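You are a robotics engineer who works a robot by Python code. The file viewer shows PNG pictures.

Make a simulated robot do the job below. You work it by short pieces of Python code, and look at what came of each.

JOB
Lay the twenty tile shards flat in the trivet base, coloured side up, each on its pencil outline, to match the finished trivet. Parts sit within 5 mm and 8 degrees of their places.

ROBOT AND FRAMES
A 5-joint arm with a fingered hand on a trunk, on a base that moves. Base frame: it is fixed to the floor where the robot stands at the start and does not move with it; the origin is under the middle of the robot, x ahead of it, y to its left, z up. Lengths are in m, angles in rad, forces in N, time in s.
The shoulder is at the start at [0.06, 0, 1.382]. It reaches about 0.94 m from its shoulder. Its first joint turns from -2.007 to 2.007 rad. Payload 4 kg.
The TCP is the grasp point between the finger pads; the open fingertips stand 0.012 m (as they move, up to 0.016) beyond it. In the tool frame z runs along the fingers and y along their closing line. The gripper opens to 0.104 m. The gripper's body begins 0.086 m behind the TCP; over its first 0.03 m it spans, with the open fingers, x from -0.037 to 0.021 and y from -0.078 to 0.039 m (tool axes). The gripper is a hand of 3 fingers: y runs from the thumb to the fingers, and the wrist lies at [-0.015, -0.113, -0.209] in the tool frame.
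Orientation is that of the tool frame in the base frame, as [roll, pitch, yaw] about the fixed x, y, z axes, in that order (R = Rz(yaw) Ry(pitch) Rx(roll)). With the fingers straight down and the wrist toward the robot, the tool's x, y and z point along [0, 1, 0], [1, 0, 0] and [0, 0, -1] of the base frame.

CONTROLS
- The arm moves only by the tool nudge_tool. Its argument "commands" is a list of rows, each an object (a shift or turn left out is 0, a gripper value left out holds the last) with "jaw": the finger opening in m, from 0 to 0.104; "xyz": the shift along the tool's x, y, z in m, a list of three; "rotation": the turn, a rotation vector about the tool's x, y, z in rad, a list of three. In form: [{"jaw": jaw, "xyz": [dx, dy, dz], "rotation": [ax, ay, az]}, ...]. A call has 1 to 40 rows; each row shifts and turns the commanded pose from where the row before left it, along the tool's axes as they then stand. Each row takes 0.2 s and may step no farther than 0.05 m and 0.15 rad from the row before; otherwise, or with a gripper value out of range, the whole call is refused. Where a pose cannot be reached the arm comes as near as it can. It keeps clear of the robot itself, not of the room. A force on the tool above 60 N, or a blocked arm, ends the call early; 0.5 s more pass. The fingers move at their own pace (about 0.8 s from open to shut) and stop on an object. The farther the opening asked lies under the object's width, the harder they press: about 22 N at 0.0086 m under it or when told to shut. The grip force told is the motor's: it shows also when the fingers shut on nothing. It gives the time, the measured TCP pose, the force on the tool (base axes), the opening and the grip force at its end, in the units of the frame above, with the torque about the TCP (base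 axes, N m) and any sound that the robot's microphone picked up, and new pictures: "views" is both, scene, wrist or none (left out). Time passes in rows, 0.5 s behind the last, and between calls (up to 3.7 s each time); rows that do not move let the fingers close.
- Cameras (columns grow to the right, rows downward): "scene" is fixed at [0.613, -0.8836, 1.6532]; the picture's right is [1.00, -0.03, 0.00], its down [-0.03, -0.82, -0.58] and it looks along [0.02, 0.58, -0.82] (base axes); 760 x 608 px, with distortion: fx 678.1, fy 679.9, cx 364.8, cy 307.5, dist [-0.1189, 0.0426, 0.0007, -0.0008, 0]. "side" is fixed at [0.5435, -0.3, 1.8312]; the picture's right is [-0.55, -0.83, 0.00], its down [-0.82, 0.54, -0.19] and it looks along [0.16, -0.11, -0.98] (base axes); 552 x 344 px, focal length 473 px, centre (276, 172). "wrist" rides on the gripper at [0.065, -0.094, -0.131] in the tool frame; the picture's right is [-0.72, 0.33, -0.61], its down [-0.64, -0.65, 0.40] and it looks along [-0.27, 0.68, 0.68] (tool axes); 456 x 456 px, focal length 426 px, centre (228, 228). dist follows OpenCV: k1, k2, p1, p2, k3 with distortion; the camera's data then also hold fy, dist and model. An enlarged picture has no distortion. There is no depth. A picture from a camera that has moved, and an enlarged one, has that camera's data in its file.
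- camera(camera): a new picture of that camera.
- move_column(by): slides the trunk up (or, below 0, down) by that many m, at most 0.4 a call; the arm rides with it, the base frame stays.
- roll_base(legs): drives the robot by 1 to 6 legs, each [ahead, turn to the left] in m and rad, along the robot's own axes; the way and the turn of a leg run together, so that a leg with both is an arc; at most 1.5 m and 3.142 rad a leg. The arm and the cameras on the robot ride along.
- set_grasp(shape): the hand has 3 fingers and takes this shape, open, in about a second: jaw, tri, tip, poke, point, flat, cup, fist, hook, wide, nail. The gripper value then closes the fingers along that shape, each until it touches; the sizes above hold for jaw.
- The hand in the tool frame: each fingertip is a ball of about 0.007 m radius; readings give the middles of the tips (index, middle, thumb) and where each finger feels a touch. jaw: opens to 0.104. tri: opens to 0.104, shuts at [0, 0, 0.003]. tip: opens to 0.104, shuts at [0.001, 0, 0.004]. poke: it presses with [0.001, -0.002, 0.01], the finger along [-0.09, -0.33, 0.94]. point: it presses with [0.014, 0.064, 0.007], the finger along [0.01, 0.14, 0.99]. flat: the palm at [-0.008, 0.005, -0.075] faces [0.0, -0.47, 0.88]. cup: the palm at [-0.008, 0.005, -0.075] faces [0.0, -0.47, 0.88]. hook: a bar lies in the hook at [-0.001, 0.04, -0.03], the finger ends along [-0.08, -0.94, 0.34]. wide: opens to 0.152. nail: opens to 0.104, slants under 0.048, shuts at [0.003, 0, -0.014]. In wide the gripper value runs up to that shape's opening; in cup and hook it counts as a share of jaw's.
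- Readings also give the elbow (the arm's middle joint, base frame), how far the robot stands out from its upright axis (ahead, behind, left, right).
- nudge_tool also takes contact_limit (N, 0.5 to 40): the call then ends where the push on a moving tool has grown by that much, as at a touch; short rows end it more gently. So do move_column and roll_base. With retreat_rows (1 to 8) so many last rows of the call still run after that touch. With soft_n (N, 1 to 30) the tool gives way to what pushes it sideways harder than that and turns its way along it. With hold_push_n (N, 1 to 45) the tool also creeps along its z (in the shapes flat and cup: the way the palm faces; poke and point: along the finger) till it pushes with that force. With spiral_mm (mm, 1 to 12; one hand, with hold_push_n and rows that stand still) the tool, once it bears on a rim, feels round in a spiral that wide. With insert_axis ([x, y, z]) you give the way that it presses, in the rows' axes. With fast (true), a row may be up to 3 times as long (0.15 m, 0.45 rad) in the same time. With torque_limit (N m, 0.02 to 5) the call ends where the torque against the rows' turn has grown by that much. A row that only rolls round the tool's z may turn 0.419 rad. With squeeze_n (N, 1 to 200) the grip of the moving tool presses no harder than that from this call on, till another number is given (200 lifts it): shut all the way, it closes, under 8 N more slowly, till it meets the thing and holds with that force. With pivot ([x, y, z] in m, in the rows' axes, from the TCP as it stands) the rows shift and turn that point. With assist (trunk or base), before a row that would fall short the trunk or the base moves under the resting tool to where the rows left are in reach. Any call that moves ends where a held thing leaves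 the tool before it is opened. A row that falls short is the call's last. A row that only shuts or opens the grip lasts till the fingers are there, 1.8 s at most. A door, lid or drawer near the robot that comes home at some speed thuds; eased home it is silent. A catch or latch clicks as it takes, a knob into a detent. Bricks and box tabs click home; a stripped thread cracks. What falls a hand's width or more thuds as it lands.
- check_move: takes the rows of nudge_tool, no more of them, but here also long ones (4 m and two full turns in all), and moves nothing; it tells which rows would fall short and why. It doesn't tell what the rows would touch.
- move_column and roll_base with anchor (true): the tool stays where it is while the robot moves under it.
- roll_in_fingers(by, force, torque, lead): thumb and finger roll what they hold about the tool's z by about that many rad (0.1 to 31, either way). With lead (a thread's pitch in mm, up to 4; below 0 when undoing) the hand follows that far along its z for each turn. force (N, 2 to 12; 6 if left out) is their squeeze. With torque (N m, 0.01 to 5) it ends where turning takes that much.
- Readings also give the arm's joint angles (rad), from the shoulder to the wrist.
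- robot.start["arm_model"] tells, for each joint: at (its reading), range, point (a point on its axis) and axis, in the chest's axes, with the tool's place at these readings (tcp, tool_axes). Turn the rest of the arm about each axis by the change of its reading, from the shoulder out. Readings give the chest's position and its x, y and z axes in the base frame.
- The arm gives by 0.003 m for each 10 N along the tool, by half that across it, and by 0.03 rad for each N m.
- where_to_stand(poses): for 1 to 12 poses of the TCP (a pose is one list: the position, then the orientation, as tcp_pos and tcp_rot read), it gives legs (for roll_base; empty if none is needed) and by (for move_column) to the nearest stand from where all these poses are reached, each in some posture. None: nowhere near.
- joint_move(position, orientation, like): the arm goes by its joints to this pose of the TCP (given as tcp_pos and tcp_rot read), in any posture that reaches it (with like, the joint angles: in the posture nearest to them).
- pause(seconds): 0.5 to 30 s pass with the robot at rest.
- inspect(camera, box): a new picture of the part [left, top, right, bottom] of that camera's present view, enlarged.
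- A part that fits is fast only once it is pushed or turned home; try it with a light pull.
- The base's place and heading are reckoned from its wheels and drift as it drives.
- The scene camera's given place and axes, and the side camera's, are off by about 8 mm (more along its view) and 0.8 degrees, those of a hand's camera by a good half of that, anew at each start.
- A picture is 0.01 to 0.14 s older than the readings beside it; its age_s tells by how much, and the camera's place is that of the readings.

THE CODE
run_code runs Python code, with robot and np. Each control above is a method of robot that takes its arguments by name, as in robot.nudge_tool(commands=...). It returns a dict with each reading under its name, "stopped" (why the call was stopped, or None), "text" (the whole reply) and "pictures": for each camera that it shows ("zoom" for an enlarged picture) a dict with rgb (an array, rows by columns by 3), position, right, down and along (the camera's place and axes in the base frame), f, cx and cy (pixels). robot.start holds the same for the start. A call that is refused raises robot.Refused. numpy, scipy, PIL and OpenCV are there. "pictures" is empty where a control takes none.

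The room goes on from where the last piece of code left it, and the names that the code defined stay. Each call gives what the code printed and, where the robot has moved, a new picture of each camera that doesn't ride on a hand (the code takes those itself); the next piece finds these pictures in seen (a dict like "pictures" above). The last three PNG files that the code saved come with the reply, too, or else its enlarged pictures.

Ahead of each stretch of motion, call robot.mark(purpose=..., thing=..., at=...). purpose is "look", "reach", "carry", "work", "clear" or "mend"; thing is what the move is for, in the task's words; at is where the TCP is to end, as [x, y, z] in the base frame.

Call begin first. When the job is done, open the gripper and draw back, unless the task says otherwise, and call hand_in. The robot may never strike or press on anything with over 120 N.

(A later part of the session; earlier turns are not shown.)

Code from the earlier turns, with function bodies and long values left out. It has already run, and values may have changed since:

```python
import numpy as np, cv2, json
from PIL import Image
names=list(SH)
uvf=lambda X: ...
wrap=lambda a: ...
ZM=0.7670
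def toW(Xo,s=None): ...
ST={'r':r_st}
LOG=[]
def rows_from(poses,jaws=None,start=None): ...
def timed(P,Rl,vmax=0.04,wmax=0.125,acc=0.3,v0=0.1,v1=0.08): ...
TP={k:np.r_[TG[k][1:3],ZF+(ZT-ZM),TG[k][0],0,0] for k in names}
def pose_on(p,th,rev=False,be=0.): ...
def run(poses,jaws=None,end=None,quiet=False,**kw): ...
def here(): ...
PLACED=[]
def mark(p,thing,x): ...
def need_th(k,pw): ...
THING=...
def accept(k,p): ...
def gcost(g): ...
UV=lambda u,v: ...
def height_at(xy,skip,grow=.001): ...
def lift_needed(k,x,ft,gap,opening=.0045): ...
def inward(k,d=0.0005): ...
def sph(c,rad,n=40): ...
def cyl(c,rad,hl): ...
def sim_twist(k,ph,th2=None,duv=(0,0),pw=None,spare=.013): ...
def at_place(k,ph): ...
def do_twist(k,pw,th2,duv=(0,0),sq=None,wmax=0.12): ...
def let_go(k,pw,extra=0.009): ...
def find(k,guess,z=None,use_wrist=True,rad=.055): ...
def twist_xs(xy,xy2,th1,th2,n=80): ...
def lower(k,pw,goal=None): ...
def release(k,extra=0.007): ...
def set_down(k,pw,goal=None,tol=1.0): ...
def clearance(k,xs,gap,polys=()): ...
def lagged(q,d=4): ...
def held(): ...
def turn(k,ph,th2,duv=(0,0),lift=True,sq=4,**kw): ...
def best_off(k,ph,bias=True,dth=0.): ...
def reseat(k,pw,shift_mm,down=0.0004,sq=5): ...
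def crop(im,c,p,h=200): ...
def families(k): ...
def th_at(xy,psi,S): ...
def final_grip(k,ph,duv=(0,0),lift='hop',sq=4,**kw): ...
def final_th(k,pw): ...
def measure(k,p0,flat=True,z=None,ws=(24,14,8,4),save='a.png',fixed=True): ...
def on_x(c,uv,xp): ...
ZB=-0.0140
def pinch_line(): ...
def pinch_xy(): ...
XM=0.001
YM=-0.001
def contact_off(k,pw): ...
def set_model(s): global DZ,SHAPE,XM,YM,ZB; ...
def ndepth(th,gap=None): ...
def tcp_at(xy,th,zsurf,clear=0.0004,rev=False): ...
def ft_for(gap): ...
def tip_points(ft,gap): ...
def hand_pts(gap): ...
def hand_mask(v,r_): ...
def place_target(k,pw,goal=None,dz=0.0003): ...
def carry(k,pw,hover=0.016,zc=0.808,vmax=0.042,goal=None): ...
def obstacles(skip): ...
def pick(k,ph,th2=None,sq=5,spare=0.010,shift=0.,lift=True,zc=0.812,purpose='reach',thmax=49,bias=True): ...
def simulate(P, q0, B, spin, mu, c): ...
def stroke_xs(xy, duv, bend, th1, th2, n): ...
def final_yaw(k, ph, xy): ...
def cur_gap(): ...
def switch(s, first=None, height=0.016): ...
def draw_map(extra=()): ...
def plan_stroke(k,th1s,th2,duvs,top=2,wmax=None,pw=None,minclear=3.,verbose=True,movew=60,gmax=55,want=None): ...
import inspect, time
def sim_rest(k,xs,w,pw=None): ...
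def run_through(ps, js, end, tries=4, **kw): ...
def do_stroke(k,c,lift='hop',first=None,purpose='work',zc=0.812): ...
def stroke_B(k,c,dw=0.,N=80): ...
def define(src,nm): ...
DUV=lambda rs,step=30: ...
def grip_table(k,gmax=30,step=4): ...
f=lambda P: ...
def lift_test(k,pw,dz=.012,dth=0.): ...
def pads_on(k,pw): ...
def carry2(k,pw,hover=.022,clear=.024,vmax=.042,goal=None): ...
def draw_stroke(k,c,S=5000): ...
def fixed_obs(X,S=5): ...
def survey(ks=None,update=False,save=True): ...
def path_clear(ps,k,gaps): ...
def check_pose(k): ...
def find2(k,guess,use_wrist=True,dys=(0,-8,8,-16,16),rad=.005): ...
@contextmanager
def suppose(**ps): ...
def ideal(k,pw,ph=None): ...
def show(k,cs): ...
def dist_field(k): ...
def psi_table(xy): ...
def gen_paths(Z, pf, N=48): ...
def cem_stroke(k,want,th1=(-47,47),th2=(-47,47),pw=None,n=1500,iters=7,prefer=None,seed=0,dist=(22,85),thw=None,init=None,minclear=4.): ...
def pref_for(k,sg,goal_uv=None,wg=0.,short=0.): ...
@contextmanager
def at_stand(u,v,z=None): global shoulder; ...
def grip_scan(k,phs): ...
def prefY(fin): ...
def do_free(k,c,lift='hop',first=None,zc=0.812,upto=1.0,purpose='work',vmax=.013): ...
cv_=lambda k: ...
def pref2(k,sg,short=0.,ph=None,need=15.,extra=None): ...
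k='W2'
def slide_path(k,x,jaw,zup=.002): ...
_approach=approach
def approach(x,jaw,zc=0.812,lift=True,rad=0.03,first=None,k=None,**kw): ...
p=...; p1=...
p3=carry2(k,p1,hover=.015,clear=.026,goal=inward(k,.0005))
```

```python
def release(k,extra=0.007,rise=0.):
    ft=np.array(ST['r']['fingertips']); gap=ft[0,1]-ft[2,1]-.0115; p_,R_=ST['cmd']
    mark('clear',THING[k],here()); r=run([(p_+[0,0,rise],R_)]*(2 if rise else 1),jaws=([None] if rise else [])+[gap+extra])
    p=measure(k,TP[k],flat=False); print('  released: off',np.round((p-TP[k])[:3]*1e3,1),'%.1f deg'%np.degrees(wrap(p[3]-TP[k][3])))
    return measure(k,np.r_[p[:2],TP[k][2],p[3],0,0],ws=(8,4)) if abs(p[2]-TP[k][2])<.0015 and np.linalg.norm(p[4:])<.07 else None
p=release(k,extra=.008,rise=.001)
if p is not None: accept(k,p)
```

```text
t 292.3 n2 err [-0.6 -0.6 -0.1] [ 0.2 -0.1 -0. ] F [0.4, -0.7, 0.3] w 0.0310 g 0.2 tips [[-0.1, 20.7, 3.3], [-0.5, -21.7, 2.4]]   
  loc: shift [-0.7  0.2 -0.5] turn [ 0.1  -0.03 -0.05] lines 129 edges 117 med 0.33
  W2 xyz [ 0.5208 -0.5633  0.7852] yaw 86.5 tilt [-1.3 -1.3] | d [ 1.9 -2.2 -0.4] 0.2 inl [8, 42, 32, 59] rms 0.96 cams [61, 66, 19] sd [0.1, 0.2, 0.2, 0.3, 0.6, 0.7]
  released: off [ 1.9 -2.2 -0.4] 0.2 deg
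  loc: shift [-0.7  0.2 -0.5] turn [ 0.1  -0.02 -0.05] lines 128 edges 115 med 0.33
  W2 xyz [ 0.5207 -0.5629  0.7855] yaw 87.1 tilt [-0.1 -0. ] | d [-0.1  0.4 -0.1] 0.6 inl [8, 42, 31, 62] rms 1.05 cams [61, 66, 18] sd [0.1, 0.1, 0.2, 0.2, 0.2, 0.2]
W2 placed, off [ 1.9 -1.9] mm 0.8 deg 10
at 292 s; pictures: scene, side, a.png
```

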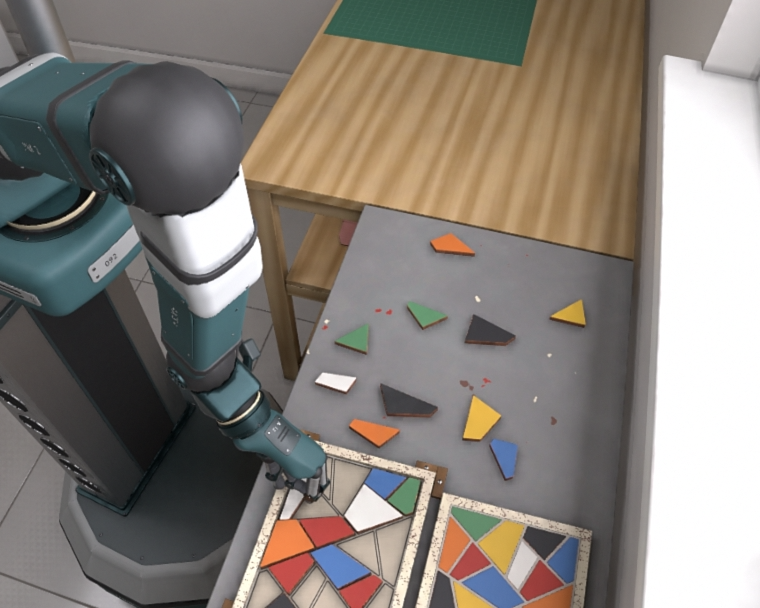

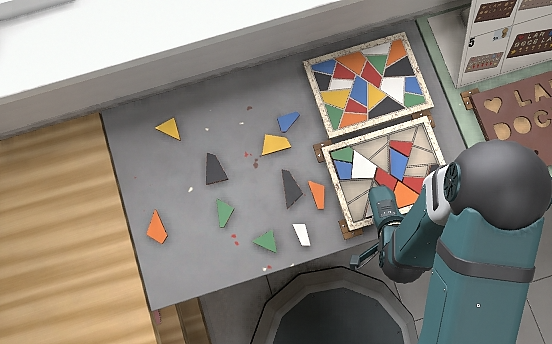

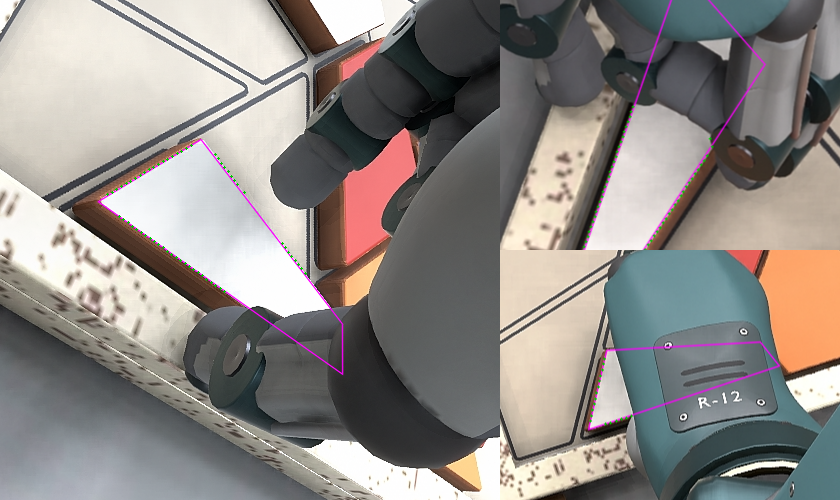

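```python
t0=time.time()
CG3=[c for s in(0,1,2) for c in cem_stroke('G3',-160,th1=(-47,0),th2=(0,47),seed=s,prefer=pref2('G3',-1,short=20,need=20),dist=(22,70),minclear=5,iters=9)[:1]]; show('G3',CG3)
Image.fromarray(cv2.resize(np.hstack([draw_stroke('G3',c,3000) for c in CG3]),None,fx=.6,fy=.6,interpolation=cv2.INTER_AREA)).save('a.png')
print(time.time()-t0)
```

```text
G3 th -47>45 duv [ 15. 122.] bend -120 w 36 rot [-130. -125. -130. -125. -129.] spread 2.1 score -36 ('mPIP-K3', 5.2) end [0.302 0.161]
  G3 th -47>46 duv [ 19. 123.] bend -121 w 38 rot [-130. -126. -131. -125. -129.] spread 2.2 score -36 ('mPIP-K3', 4.3) end [0.304 0.162]
  G3 th -47>43 duv [ 23. 114.] bend -156 w 34 rot [-135. -130. -138. -129. -136.] spread 1.7 score -34 ('mPIP-K3', 4.7) end [0.311 0.155]
  G3 th -47>44 duv [ 22. 113.] bend -155 w 33 rot [-134. -130. -138. -129. -136.] spread 1.7 score -35 ('mPIP-K3', 4.5) end [0.311 0.154]
  G3 th -47>40 duv [ 16. 124.] bend -140 w 33 rot [-132. -127. -132. -127. -131.] spread 2.1 score -36 ('mPIP-K3', 6.7) end [0.309 0.162]
  G3 th -46>44 duv [ 12. 123.] bend -134 w 33 rot [-131. -127. -132. -126. -131.] spread 2.1 score -36 ('mPIP-K3', 7.1) end [0.303 0.162]
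     -> [0.302 0.161] yaw -130 ideal -170
     -> [0.311 0.155] yaw -135 ideal -171
     -> [0.309 0.162] yaw -132 ideal -171
100.844566822052
at 292 s; pictures: a.png
```

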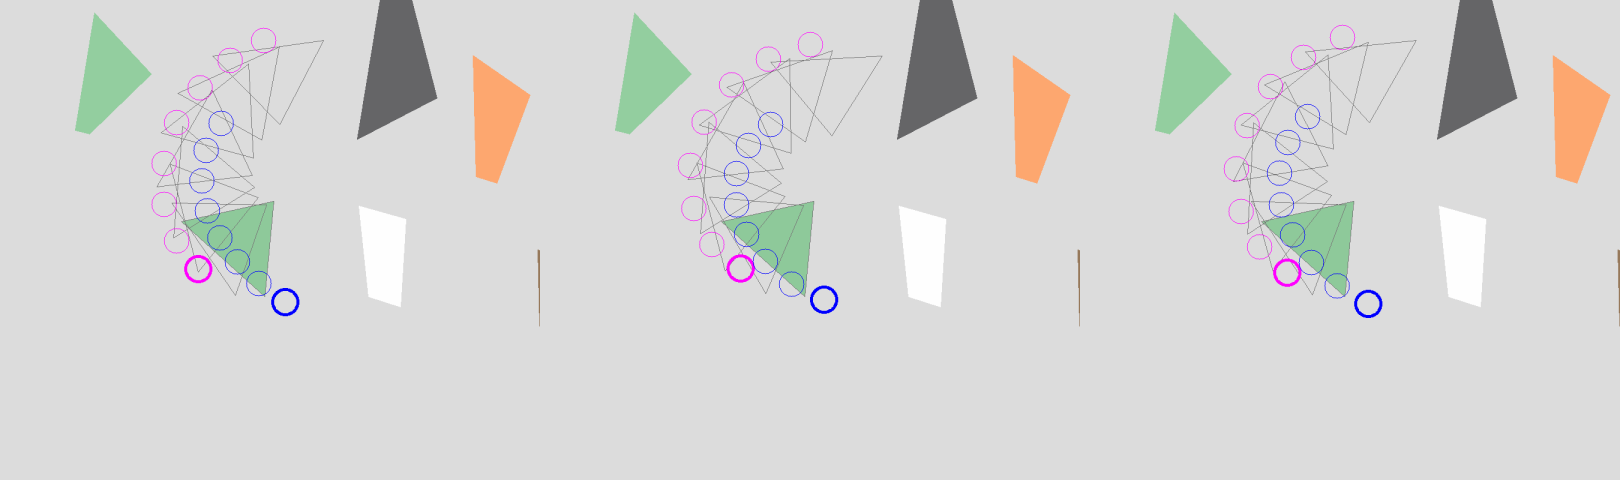

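```python
PS=((.15,.9,(0,0)),(.07,1.05,(2.5,-2.5)),(.1,.76,(-2.5,2.5)),(.35,1.02,(-2.5,-2.5)),(.3,.78,(2.5,2.5)),(.15,.9,(3.3,0)),(.15,.9,(-3.3,0)),(.15,.9,(0,3.3)),(.15,.9,(0,-3.3)))
src=inspect.getsource(cem_stroke).replace("(d0.min(1)>3)&(d0.min(1)<9)","(d0.min(1)>3.6)&(d0.min(1)<9)").replace("np.maximum(0,3-d0.min(1))","np.maximum(0,3.8-d0.min(1))").replace("d0.min(1)>2.8","d0.min(1)>3.4"); define(src,'cem_stroke')
t0=time.time()
CG3=[c for s in(0,1,2) for c in cem_stroke('G3',-160,th1=(-47,0),th2=(0,47),seed=s,prefer=pref2('G3',-1,short=50,need=25),dist=(40,70),minclear=6,iters=7)[:1]]; show('G3',CG3)
Image.fromarray(cv2.resize(np.hstack([draw_stroke('G3',c,3500) for c in CG3]),None,fx=.6,fy=.6,interpolation=cv2.INTER_AREA)).save('a.png')
print(time.time()-t0)
```

```text
G3 th -47>40 duv [  6. 118.] bend -109 w 42 rot [-121. -117. -122. -116. -119. -118. -119. -119. -121.] spread 2.6 score -13 ('iDIP-mat', 9.7) end [0.288 0.159]
  G3 th -47>40 duv [  8. 113.] bend -107 w 41 rot [-121. -117. -122. -117. -120. -119. -120. -121. -121.] spread 2.5 score -13 ('iDIP-mat', 9.6) end [0.291 0.155]
  G3 th -47>43 duv [ 10. 102.] bend -107 w 45 rot [-119. -115. -120. -115. -120. -119. -120. -119. -119.] spread 2.6 score -12 ('mPIP-K3', 8.5) end [0.289 0.146]
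  G3 th -46>41 duv [ 13. 101.] bend -107 w 43 rot [-120. -116. -121. -116. -121. -119. -121. -120. -120.] spread 2.6 score -12 ('mPIP-K3', 9.1) end [0.294 0.145]
  G3 th -47>45 duv [ 16. 107.] bend -96 w 46 rot [-121. -117. -122. -117. -120. -120. -120. -121. -121.] spread 2.7 score -12 ('mPIP-K3', 5.5) end [0.294 0.148]
  G3 th -46>36 duv [ 12. 118.] bend -109 w 40 rot [-122. -117. -122. -117. -120. -121. -122. -122. -122.] spread 2.3 score -13 ('iDIP-mat', 9.8) end [0.294 0.159]
     -> [0.288 0.159] yaw -121 ideal -168
     -> [0.289 0.146] yaw -119 ideal -168
     -> [0.294 0.148] yaw -121 ideal -169
93.90177035331726
at 292 s; pictures: a.png
```

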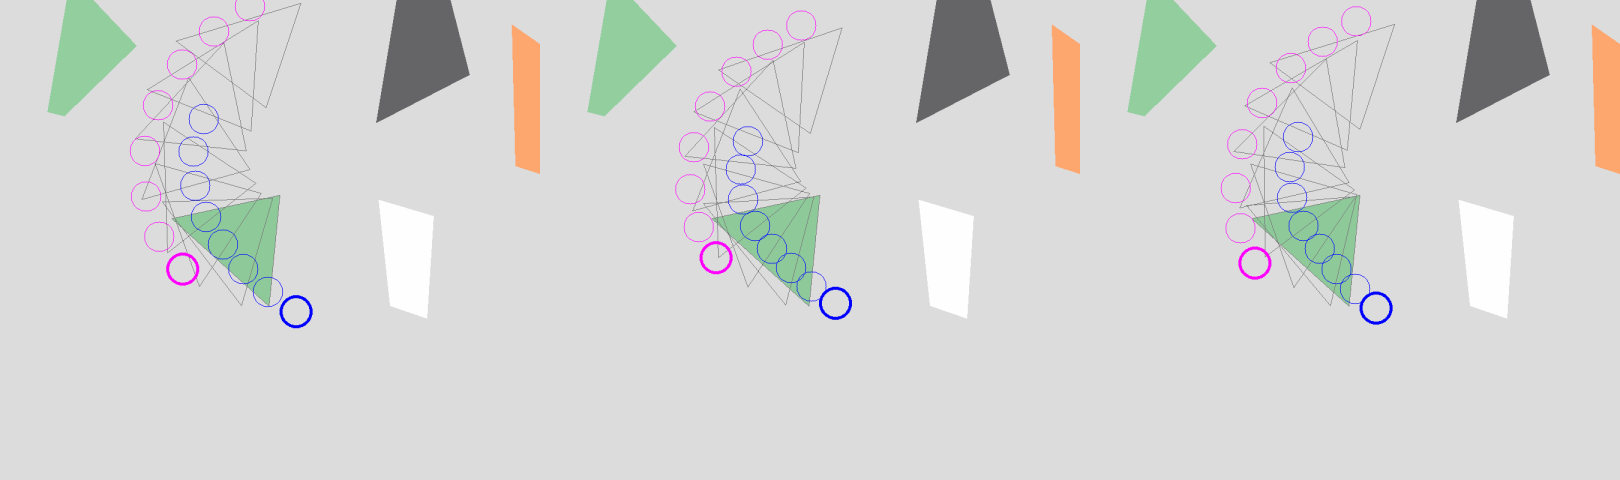

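```python
k='G3'; p=do_free('G3',CG3[1],lift=True,zc=.812); print(ideal(k,p), uvf(p[None,:2]))
```

```text
check G3 0.2 mm 0.1 deg [46, 40, 52]
  way clear ('W3', np.float64(25.8))
t 294.3 n17 err [ -29.  -135.4   34.5] [ 15.   10.3 -37.4] F [-0.9, -0.1, 0.0] w 0.0467 g 0.0 tips [[-0.2, 29.9, 4.5], [0.6, -30.6, 3.1]]   {'out of reach, approached as far as the arm can': 'row 9 (row 9: joint 3 at its end (1 is at the shoulder); short by 0.022 m and 0.122 rad)'}
  loc: shift [ 1.2  0.2 -1. ] turn [-0.02  0.13  0.06] lines 15 edges 81 med 0.57
t 301.6 n34 err [ 1.2  0.5 -0.3] [ 0.1 -0.2 -0.1] F [1.1, 0.2, 0.5] w 0.0477 g 0.2 tips [[-0.1, 30.7, 4.3], [0.6, -30.6, 3.1]]   
  expected xyz [ 0.6742 -0.3424  0.7758] yaw -119.2 tilt [0. 0.]
  loc: shift [-0.  -0.9 -0.5] turn [ 0.01 -0.02 -0.09] lines 0 edges 104 med 0.50
 found G3 xyz [ 0.6718 -0.3459  0.7756] yaw -112.0 tilt [0. 0.] {'n': 168, 'inl': [41, 23, 86], 'rms': 0.85, 'sd': [0.1, 0.1, 0.2, 0.3, 0.2, 0.2]}
-168.62015871019076 [[0.29327739 0.14475501]]
at 302 s; pictures: scene, side, a.png
```

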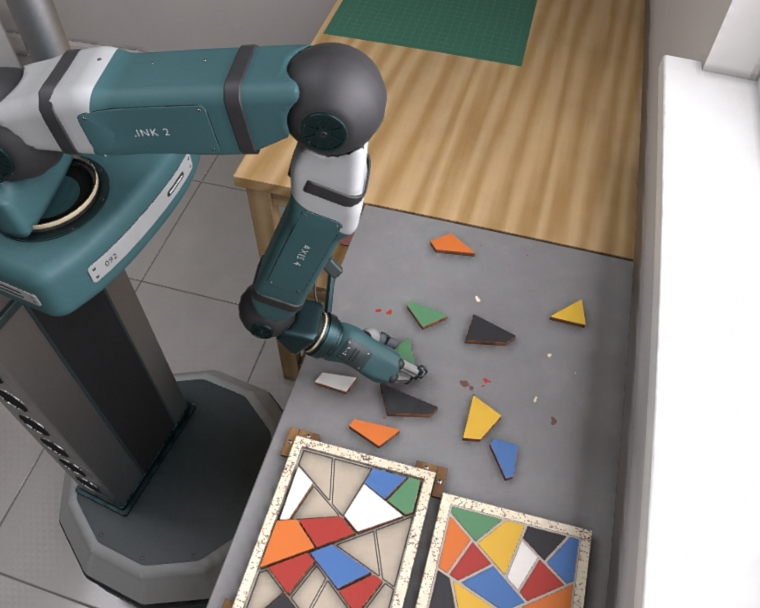

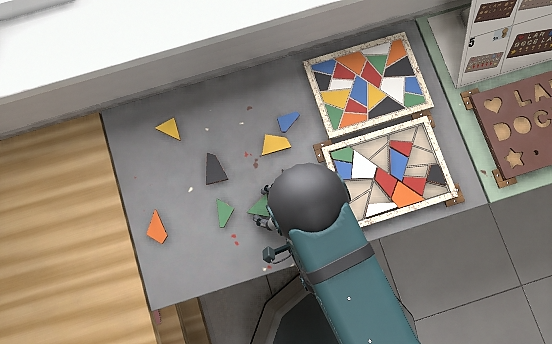

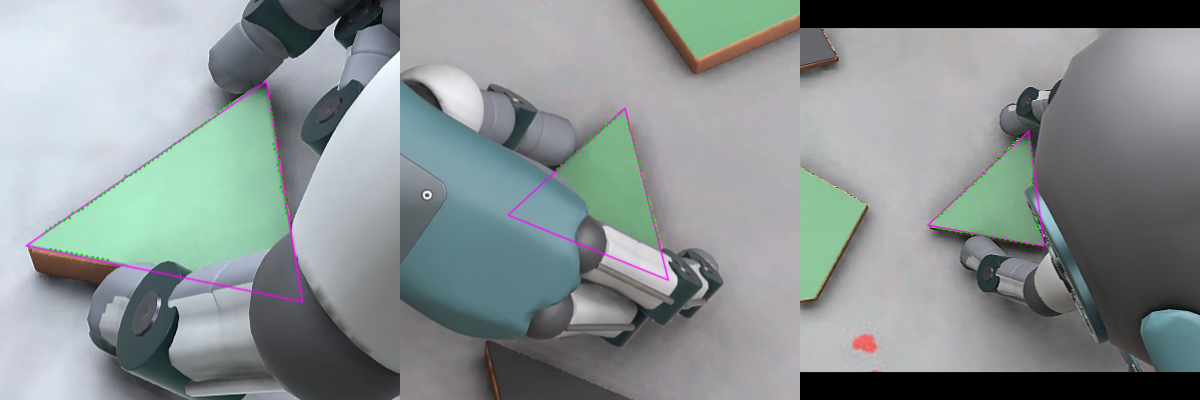

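```python
S_=survey([a for a in names if a not in PLACED]+['W2','O1'])
print(robot.check_move(commands=[{'xyz':[0,0,-.02]}])['text'])
print(LOG[-2][1]['joint angles'],LOG[-1][1]['joint angles'],[j['range'] for j in robot.start['arm_model']['joints']] if 'joints' in robot.start['arm_model'] else robot.start['arm_model'])
```

```text
Y1 d [-0.   0.1] 0.0 [46, 37, 50] [76, 57] 0.62
B2 d [-0. -0.] -0.0 [7, 48, 8, 39, 30] [82, 51] 0.91
Y2 d [-0.1 -0.1] 0.1 [21, 40, 43, 58] [98, 64] 0.73
K2 d [ 0.1 -0.1] -0.0 [39, 53, 16, 63] [100, 71] 0.5
K3 d [ 0.1 -0. ] -0.0 [24, 34, 9, 50] [115, 4] 0.58
O2 d [ 0.1 -0.1] 0.1 [6, 28, 21, 37] [92, 0] 0.75
O3 d [-0.1 -0. ] 0.1 [31, 15, 54, 46] [81, 65] 0.71
G2 d [-0.2 -0.1] 0.2 [5, 38, 38, 55] [78, 58] 0.6
G3 d [0.1 0.2] 0.2 [33, 8, 46] [39, 53] 0.55
W3 d [-0. -0.] -0.0 [9, 25, 13, 27] [74, 0] 0.96
W2 d [-0.1 -0.1] -0.1 [10, 54, 26, 70] [100, 60] 0.88
O1 d [-0.7 -0.2] -0.2 [18, 20, 59, 66] [121, 70] 1.05
every row is in reach
fingertips at the last pose, as now bent (base frame): [[0.684, -0.372, 0.784], [0.63, -0.372, 0.815], [0.643, -0.325, 0.785]]
[-0.115, 1.103, 0.0, 2.56, 0.0, -1.316, -0.738] [-0.288, 1.302, 0.0, 2.232, 0.0, -1.339, 0.997] {'at': [-0.00716, 1.17426, 0.0, 2.55778, 0.0, -1.23622, 0.00593], 'range': [[-1.95477, 1.95477], [-0.31416, 2.70526], [0.0, 0.0], [0.03491, 2.56563], [0.0, 0.0], [-2.00713, 2.00713], [-3.00197, 3.00197]], 'point': [[0.06, -0.0001, -0.0999], [0.06, -0.0001, 0.0001], [0.1539, 0.0006, 0.0394], [0.3874, 0.0022, 0.0967], [0.3553, 0.002, -0.0184], [0.2211, 0.0011, -0.2187], [0.2632, 0.0014, -0.2746]], 'axis': [[0.0, 0.0001, -1.0], [-0.0072, 1.0, 0.0001], [0.0, 0.0, 0.0], [-0.0072, 1.0, 0.0001], [0.0, 0.0, 0.0], [-0.0072, 1.0, 0.0001], [0.6018, 0.0044, -0.7986]], 'slides': [False, False, False, False, False,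 False, False], 'tcp': [0.3345, 0.0172, -0.4279], 'tool_axes': [[-0.0024, 1.0, 0.0037], [1.0, 0.0024, 0.0001], [0.0, 0.0037, -1.0]]}
at 302 s; pictures: scene, side, a.png
```

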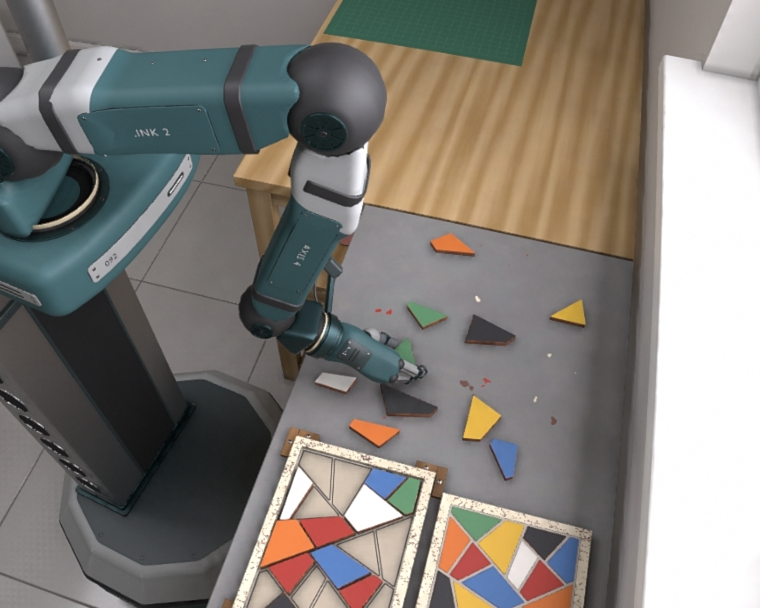

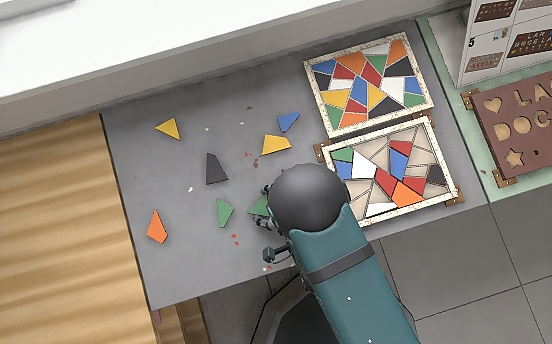

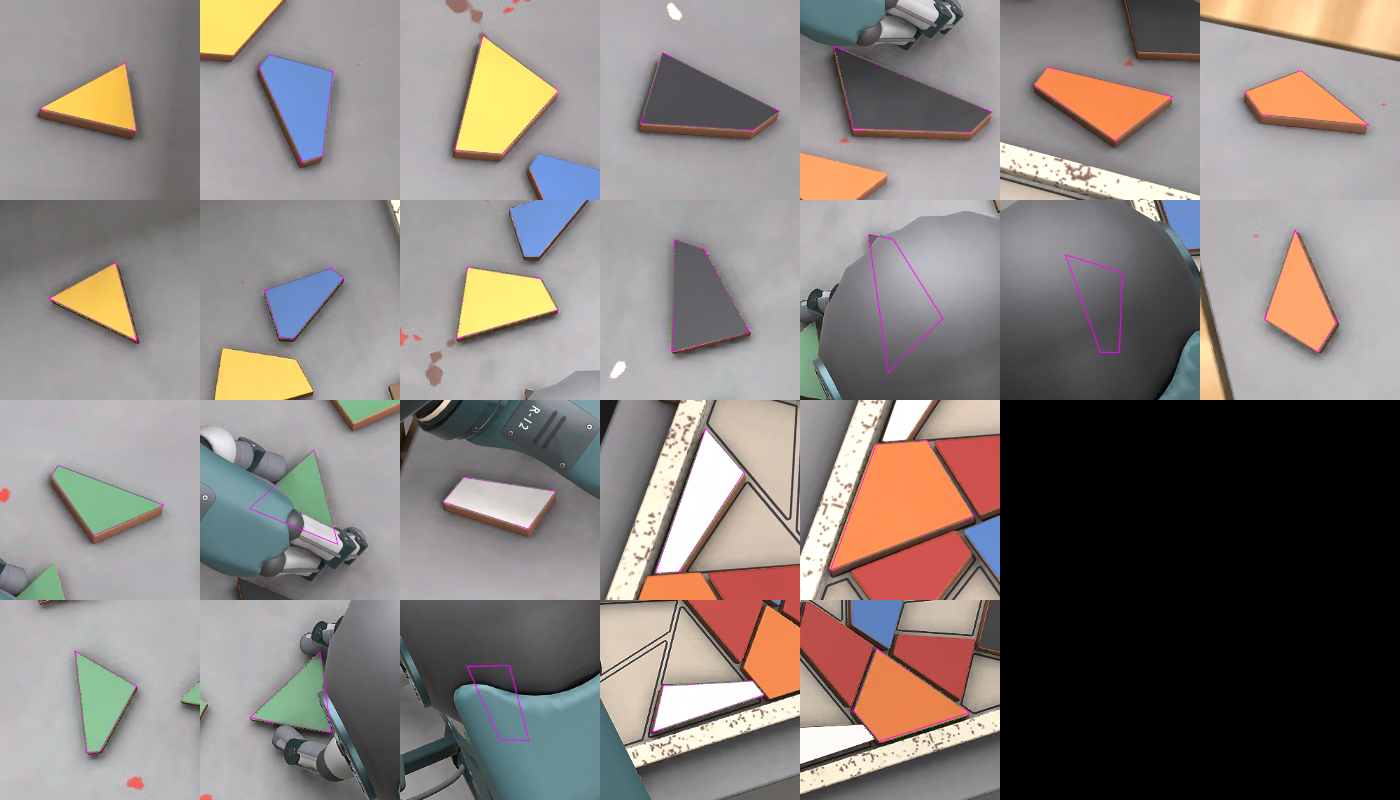

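```python
_run0=run
def run(poses,jaws=None,end=None,quiet=False,**kw):
    t=robot.check_move(commands=rows_from(poses,jaws))['text']
    assert t.startswith('every row is in reach'),t
    r=_run0(poses,jaws,end,quiet,**kw)
    assert not any(a.startswith('out of reach') for a in r),'fell short'
    return r
define(inspect.getsource(cem_stroke).replace("lo=np.array([-35,-35,-90,-90,","lo=np.array([-45,-45,-far,-far,").replace("hi=np.array([35,35,90,90,","hi=np.array([45,45,far,far,").replace("minclear=4.):","minclear=4.,far=90):"),'cem_stroke')
t0=time.time()
def prefY(fin):
    uv=uvf(fin[:,:2]); return 100.,-.8*np.maximum(0,np.linalg.norm(uv-[.70,-.26],axis=1)-.75)*1e3-np.maximum(0,uv[:,1]-.385)*1e3
CY1=[c for s in(0,1,2) for c in cem_stroke('Y1',100,th1=(0,47),th2=(-47,0),seed=s,prefer=prefY,dist=(35,65),minclear=6,far=140)[:1]]
Image.fromarray(cv2.resize(np.hstack([draw_stroke('Y1',c,2500) for c in CY1]),None,fx=.6,fy=.6,interpolation=cv2.INTER_AREA)).save('a.png')
print(time.time()-t0)
```

```text
Y1 th 21>-47 duv [177. -45.] bend 70 w 20 rot [76. 72. 79. 73. 79. 76. 76. 76. 76.] spread 0.7 score -39 ('thumb-K2', 8.2) end [0.292 0.359]
  Y1 th 19>-47 duv [177. -45.] bend 72 w 20 rot [76. 72. 78. 72. 79. 76. 75. 76. 76.] spread 0.6 score -39 ('thumb-K2', 8.4) end [0.291 0.359]
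  Y1 th 18>-47 duv [185. -53.] bend 53 w 20 rot [78. 73. 82. 73. 82. 79. 77. 78. 78.] spread 0.8 score -39 ('thumb-K2', 8.6) end [0.302 0.351]
  Y1 th 20>-47 duv [188. -57.] bend 58 w 20 rot [78. 72. 81. 73. 81. 78. 77. 78. 78.] spread 0.8 score -39 ('thumb-K2', 5.8) end [0.303 0.347]
  Y1 th 0>-47 duv [190. -90.] bend -40 w 23 rot [ 99.  91. 103.  92. 107.  99.  99.  99.  99.] spread 14.3 score -40 ('iDIP-mat', 9.9) end [0.286 0.355]
  Y1 th 0>-47 duv [192. -89.] bend -40 w 23 rot [ 99.  91. 104.  91. 107.  99.  99.  99.  99.] spread 14.1 score -40 ('iDIP-mat', 9.9) end [0.291 0.356]
100.97790884971619
at 302 s; pictures: a.png
```

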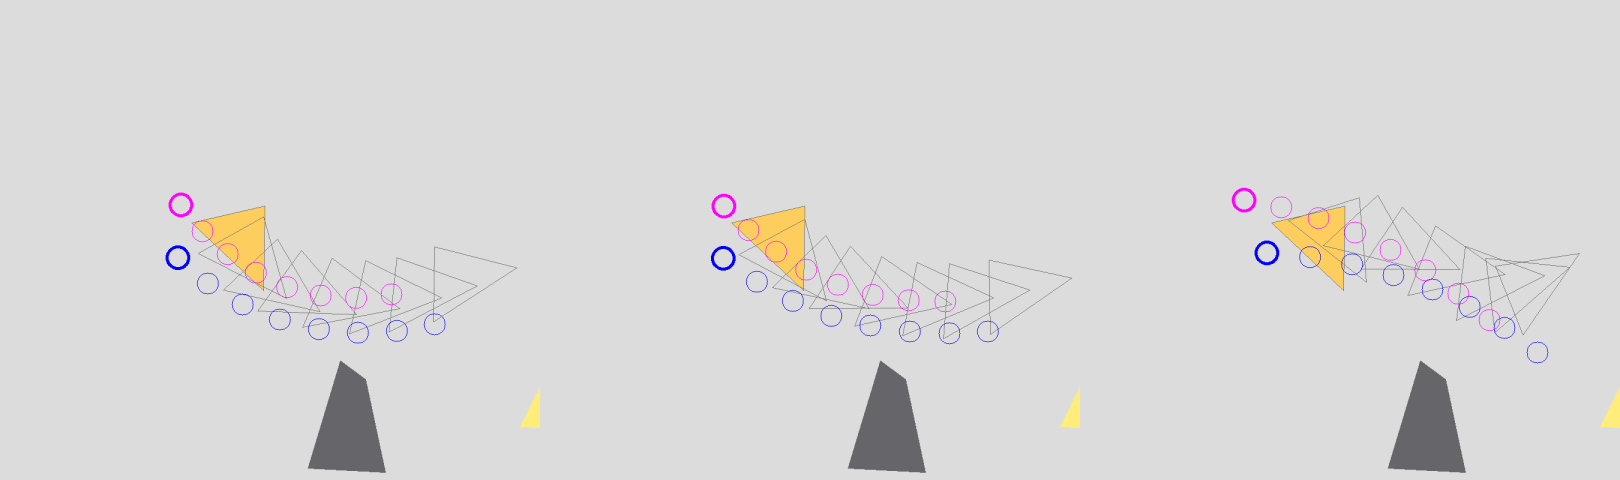

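```python
k='Y1'; p=do_free('Y1',CY1[1],lift='hop',first=cur_gap()+.006,vmax=.016); print(uvf(p[None,:2]))
```

```text
check Y1 0.1 mm 0.0 deg [46, 37, 50]
  way clear ('K2', np.float64(20.1))
t 305.0 n14 err [ 0.1 -0.6 -0.9] [ 0.1  0.  -0.1] F [0.3, 0.4, -0.5] w 0.0206 g 0.2 tips [[0.1, 17.1, 3.6], [0.5, -18.0, 2.5]]   
  loc: shift [ 0.3  0.2 -0.2] turn [ 0.   -0.    0.01] lines 0 edges 10 med 0.32
t 308.7 n17 err [-0.2  0.2 -1.2] [-0.1 -0.1 -0.1] F [-0.6, 0.7, 0.6] w 0.0206 g 0.0 tips [[0.1, 17.1, 3.6], [0.5, -18.0, 2.5]]   
  expected xyz [ 0.8664 -0.4144  0.7758] yaw 78.1 tilt [0. 0.]
  loc: shift [ 0.1  0.4 -0.6] turn [-0.05  0.01  0.01] lines 0 edges 33 med 0.29
 found Y1 xyz [ 0.8651 -0.4141  0.7757] yaw 66.8 tilt [ 0.1 -0.1] {'n': 168, 'inl': [55, 42, 70], 'rms': 0.64, 'sd': [0.1, 0.1, 0.1, 0.3, 0.2, 0.2]}
[[0.30235403 0.349495  ]]
at 309 s; pictures: scene, side, a.png
```

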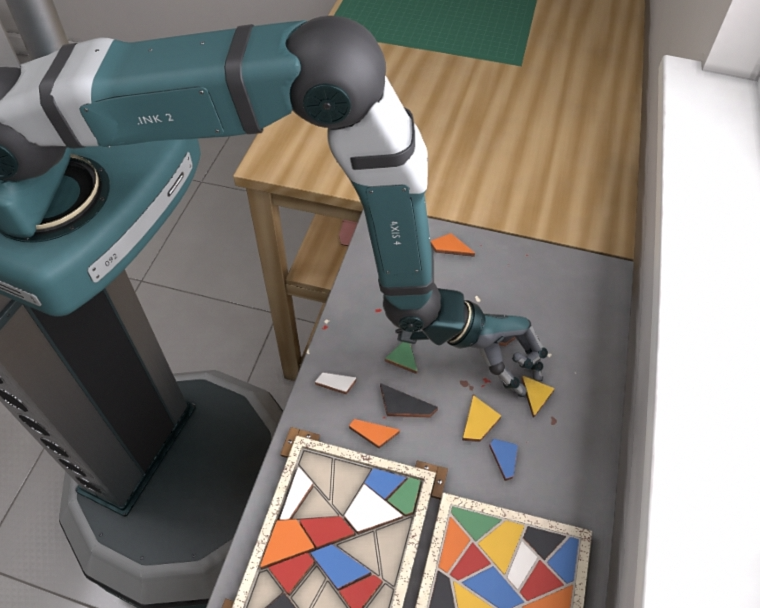

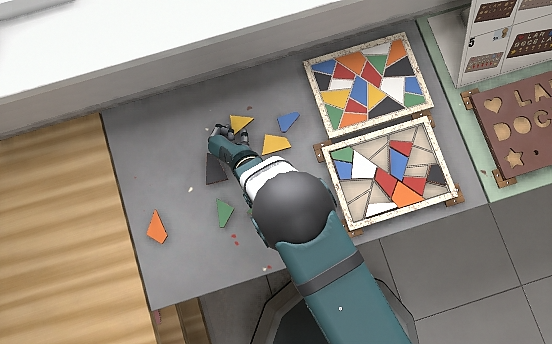

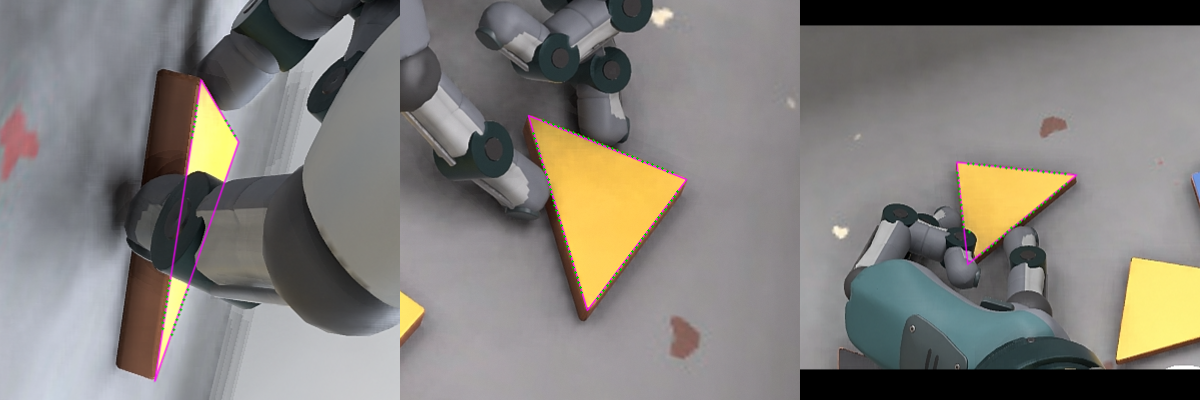

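```python
for c_,r_ in LOG:
    if r_['shape']=='nail': print(r_['time_s'],r_['gripper_width'],r_['gripper_force'],np.round(np.array(r_['fingertips'])*1e3,1).tolist(),round(r_['tcp_pos'][2],4),r_['wrist_force'])
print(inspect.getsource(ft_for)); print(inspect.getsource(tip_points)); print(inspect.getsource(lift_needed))
t0=time.time(); set_model('nail')
try:
    CG2=[c for s in(0,1,2) for c in cem_stroke('G2',-105,th1=(-45,0),th2=(0,23),seed=s,prefer=pref2('G2',-1,short=-3,need=20),dist=(35,58),minclear=5)[:1]]; show('G2',CG2)
    Image.fromarray(cv2.resize(np.hstack([draw_stroke('G2',c,3000) for c in CG2]),None,fx=.6,fy=.6,interpolation=cv2.INTER_AREA)).save('a.png')
finally: set_model('tip')
print(time.time()-t0)
```

```text
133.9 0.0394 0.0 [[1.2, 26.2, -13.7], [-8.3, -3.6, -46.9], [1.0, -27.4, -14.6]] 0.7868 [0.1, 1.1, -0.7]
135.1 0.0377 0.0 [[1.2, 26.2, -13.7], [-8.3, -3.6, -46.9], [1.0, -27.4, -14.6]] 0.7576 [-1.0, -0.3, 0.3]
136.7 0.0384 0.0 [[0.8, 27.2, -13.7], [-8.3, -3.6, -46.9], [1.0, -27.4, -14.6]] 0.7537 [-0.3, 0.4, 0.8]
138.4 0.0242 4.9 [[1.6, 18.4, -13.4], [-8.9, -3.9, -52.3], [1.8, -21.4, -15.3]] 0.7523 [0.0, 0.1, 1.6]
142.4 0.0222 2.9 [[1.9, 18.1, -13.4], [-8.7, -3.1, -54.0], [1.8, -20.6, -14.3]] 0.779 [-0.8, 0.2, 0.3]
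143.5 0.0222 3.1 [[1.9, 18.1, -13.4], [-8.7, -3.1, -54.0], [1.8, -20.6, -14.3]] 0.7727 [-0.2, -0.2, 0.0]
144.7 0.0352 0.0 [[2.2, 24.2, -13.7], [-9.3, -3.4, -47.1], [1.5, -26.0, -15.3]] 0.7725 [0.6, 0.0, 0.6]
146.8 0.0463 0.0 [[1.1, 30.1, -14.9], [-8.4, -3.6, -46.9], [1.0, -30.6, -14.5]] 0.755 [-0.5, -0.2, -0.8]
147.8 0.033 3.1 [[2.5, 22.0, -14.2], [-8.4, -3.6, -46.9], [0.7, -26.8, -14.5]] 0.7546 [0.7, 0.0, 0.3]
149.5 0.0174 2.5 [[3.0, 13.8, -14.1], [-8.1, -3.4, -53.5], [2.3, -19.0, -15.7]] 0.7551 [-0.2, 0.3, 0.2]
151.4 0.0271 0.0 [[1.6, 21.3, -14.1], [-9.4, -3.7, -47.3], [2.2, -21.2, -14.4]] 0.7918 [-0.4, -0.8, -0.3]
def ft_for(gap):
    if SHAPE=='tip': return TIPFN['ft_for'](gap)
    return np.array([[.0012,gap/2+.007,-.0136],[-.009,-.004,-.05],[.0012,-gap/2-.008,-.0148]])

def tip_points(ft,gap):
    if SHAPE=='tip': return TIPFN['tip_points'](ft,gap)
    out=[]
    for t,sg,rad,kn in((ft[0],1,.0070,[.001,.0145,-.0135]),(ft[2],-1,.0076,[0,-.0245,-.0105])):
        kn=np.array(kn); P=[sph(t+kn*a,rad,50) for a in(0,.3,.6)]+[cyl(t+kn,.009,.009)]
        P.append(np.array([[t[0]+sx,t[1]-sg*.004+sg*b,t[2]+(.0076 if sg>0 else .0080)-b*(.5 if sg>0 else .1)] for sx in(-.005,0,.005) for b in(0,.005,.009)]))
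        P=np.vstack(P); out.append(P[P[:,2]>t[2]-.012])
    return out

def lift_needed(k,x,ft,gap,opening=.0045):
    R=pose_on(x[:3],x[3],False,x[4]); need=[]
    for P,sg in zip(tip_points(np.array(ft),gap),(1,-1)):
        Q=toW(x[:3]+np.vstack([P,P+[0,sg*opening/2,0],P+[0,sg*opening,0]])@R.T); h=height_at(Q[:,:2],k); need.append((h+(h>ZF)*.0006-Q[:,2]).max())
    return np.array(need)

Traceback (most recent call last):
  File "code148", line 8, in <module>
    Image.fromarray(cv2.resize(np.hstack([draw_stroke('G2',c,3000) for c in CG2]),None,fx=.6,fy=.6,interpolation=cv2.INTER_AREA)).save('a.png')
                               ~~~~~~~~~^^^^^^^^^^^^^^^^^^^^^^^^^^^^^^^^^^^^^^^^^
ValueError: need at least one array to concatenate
at 309 s; pictures: none, as the robot has not moved
```

```python
set_model('nail')
try:
    for th in(-46,-40,-34,-28,-20,0,15,22,28):
        ST['gap']=.034; x=tcp_at(UV(.12,.30),np.radians(th),ZM); H=hand_pts(.034); R=pose_on(x[:3],x[3])
        print(th,{n:round((toW(x[:3]+P@R.T)[:,2].min()-ZM)*1e3,1) for n,P in H.items()})
finally: set_model('tip')
t0=time.time()
CG2=[c for s in(0,1,2) for c in cem_stroke('G2',-105,th1=(-47,0),th2=(0,35),seed=s,prefer=pref2('G2',-1,short=-3,need=20),dist=(35,60),minclear=5)[:1]]; show('G2',CG2)
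CG3=[c for s in(0,1,2) for c in cem_stroke('G3',-55,th1=(-47,0),th2=(0,35),seed=s,prefer=pref2('G3',-1,short=-3,need=28),dist=(35,60),minclear=5)[:1]]; show('G3',CG3)
Image.fromarray(cv2.resize(np.vstack([np.hstack([draw_stroke(k_,c,3000) for c in (C_+C_+C_)[:3]]) for k_,C_ in(('G2',CG2),('G3',CG3))]),None,fx=.6,fy=.6,interpolation=cv2.INTER_AREA)).save('a.png')
print(time.time()-t0)
```

```text
-46 {'index': np.float64(0.1), 'thumb': np.float64(0.7), 'iDIP': np.float64(5.6), 'iPIP': np.float64(16.0), 'tIP': np.float64(4.4), 'mPIP': np.float64(17.2), 'mDIP': np.float64(16.4), 'cam': np.float64(17.2), 'wrist': np.float64(103.8), 'palm': np.float64(54.5)}
-40 {'index': np.float64(0.1), 'thumb': np.float64(0.8), 'iDIP': np.float64(7.0), 'iPIP': np.float64(19.0), 'tIP': np.float64(5.5), 'mPIP': np.float64(17.6), 'mDIP': np.float64(17.0), 'cam': np.float64(31.1), 'wrist': np.float64(116.3), 'palm': np.float64(58.8)}
-34 {'index': np.float64(0.2), 'thumb': np.float64(0.8), 'iDIP': np.float64(8.3), 'iPIP': np.float64(21.8), 'tIP': np.float64(6.5), 'mPIP': np.float64(17.8), 'mDIP': np.float64(17.5), 'cam': np.float64(44.1), 'wrist': np.float64(126.5), 'palm': np.float64(62.0)}
-28 {'index': np.float64(0.2), 'thumb': np.float64(0.9), 'iDIP': np.float64(9.4), 'iPIP': np.float64(24.4), 'tIP': np.float64(7.4), 'mPIP': np.float64(17.8), 'mDIP': np.float64(17.7), 'cam': np.float64(56.6), 'wrist': np.float64(135.3), 'palm': np.float64(64.6)}
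-20 {'index': np.float64(0.3), 'thumb': np.float64(1.0), 'iDIP': np.float64(10.9), 'iPIP': np.float64(27.4), 'tIP': np.float64(8.6), 'mPIP': np.float64(17.5), 'mDIP': np.float64(17.8), 'cam': np.float64(72.3), 'wrist': np.float64(144.7), 'palm': np.float64(66.9)}
0 {'index': np.float64(0.4), 'thumb': np.float64(1.2), 'iDIP': np.float64(13.5), 'iPIP': np.float64(32.4), 'tIP': np.float64(10.7), 'mPIP': np.float64(15.4), 'mDIP': np.float64(16.4), 'cam': np.float64(101.6), 'wrist': np.float64(150.2), 'palm': np.float64(65.0)}
15 {'index': np.float64(0.3), 'thumb': np.float64(1.1), 'iDIP': np.float64(12.2), 'iPIP': np.float64(31.5), 'tIP': np.float64(9.2), 'mPIP': np.float64(10.4), 'mDIP': np.float64(11.9), 'cam': np.float64(115.3), 'wrist': np.float64(139.9), 'palm': np.float64(59.0)}
22 {'index': np.float64(0.3), 'thumb': np.float64(1.0), 'iDIP': np.float64(11.3), 'iPIP': np.float64(30.3), 'tIP': np.float64(8.3), 'mPIP': np.float64(7.8), 'mDIP': np.float64(9.4), 'cam': np.float64(118.2), 'wrist': np.float64(130.5), 'palm': np.float64(54.3)}
28 {'index': np.float64(0.3), 'thumb': np.float64(1.0), 'iDIP': np.float64(10.4), 'iPIP': np.float64(28.9), 'tIP': np.float64(7.5), 'mPIP': np.float64(5.4), 'mDIP': np.float64(7.3), 'cam': np.float64(119.4), 'wrist': np.float64(120.9), 'palm': np.float64(49.7)}
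  G2 th -40>22 duv [-84. -72.] bend -161 w 32 rot [-105. -101. -107. -100. -107. -105. -105. -105. -105.] spread 0.5 score -13 ('thumb-G3', 5.8) end [0.123 0.121]
  G2 th -40>21 duv [-84. -71.] bend -163 w 33 rot [-105. -101. -107. -100. -106. -105. -105. -105. -105.] spread 0.6 score -13 ('thumb-G3', 4.9) end [0.124 0.121]
  G2 th -47>23 duv [ -74. -100.] bend -139 w 33 rot [-105. -101. -107. -100. -107. -105. -105. -105. -105.] spread 0.8 score -13 ('thumb-G3', 5.8) end [0.133 0.096]
  G2 th -47>24 duv [ -75. -101.] bend -134 w 33 rot [-105. -101. -107. -100. -108. -105. -105. -105. -105.] spread 0.8 score -13 ('thumb-G3', 6.1) end [0.132 0.095]
  G2 th -45>25 duv [ -62. -132.] bend -121 w 32 rot [-105. -102. -107.  -99. -107. -105. -105. -105. -105.] spread 0.9 score -15 ('thumb-G3', 5.9) end [0.14  0.068]
  G2 th -47>23 duv [ -56. -146.] bend -114 w 27 rot [-104. -100. -105. -100. -108. -104. -104. -104. -104.] spread 0.3 score -15 ('thumb-G3', 7.0) end [0.141 0.051]
     -> [0.123 0.121] yaw -105 ideal -102
     -> [0.133 0.096] yaw -105 ideal -101
     -> [0.14  0.068] yaw -105 ideal -100
  G3 th -19>35 duv [-43. -55.] bend -36 w 40 rot [-55. -54. -55. -54. -55. -55. -55. -54. -55.] spread 1.0 score -5 ('iDIP-mat', 15.6) end [0.264 0.106]
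  G3 th -21>35 duv [-44. -60.] bend -37 w 39 rot [-55. -54. -56. -55. -54. -55. -55. -54. -55.] spread 1.1 score -6 ('thumb-K3', 14.8) end [0.265 0.102]
  G3 th -26>35 duv [-33. -74.] bend -67 w 34 rot [-55. -55. -57. -56. -55. -56. -56. -55. -56.] spread 0.7 score -6 ('iDIP-mat', 15.7) end [0.269 0.1  ]
  G3 th -29>35 duv [-36. -73.] bend -59 w 37 rot [-56. -54. -56. -55. -55. -56. -55. -54. -56.] spread 0.8 score -6 ('iDIP-mat', 15.0) end [0.27  0.101]
  G3 th -26>35 duv [-38. -71.] bend -56 w 38 rot [-56. -54. -56. -55. -54. -56. -55. -55. -56.] spread 0.9 score -6 ('thumb-K3', 15.7) end [0.269 0.096]
  G3 th -27>35 duv [-36. -71.] bend -58 w 36 rot [-56. -54. -56. -55. -55. -55. -55. -55. -56.] spread 0.8 score -6 ('iDIP-mat', 15.4) end [0.27  0.099]
     -> [0.264 0.106] yaw -167 ideal -163
     -> [0.269 0.1  ] yaw -167 ideal -164
     -> [0.269 0.096] yaw -168 ideal -164
204.76672101020813
at 309 s; pictures: a.png
```

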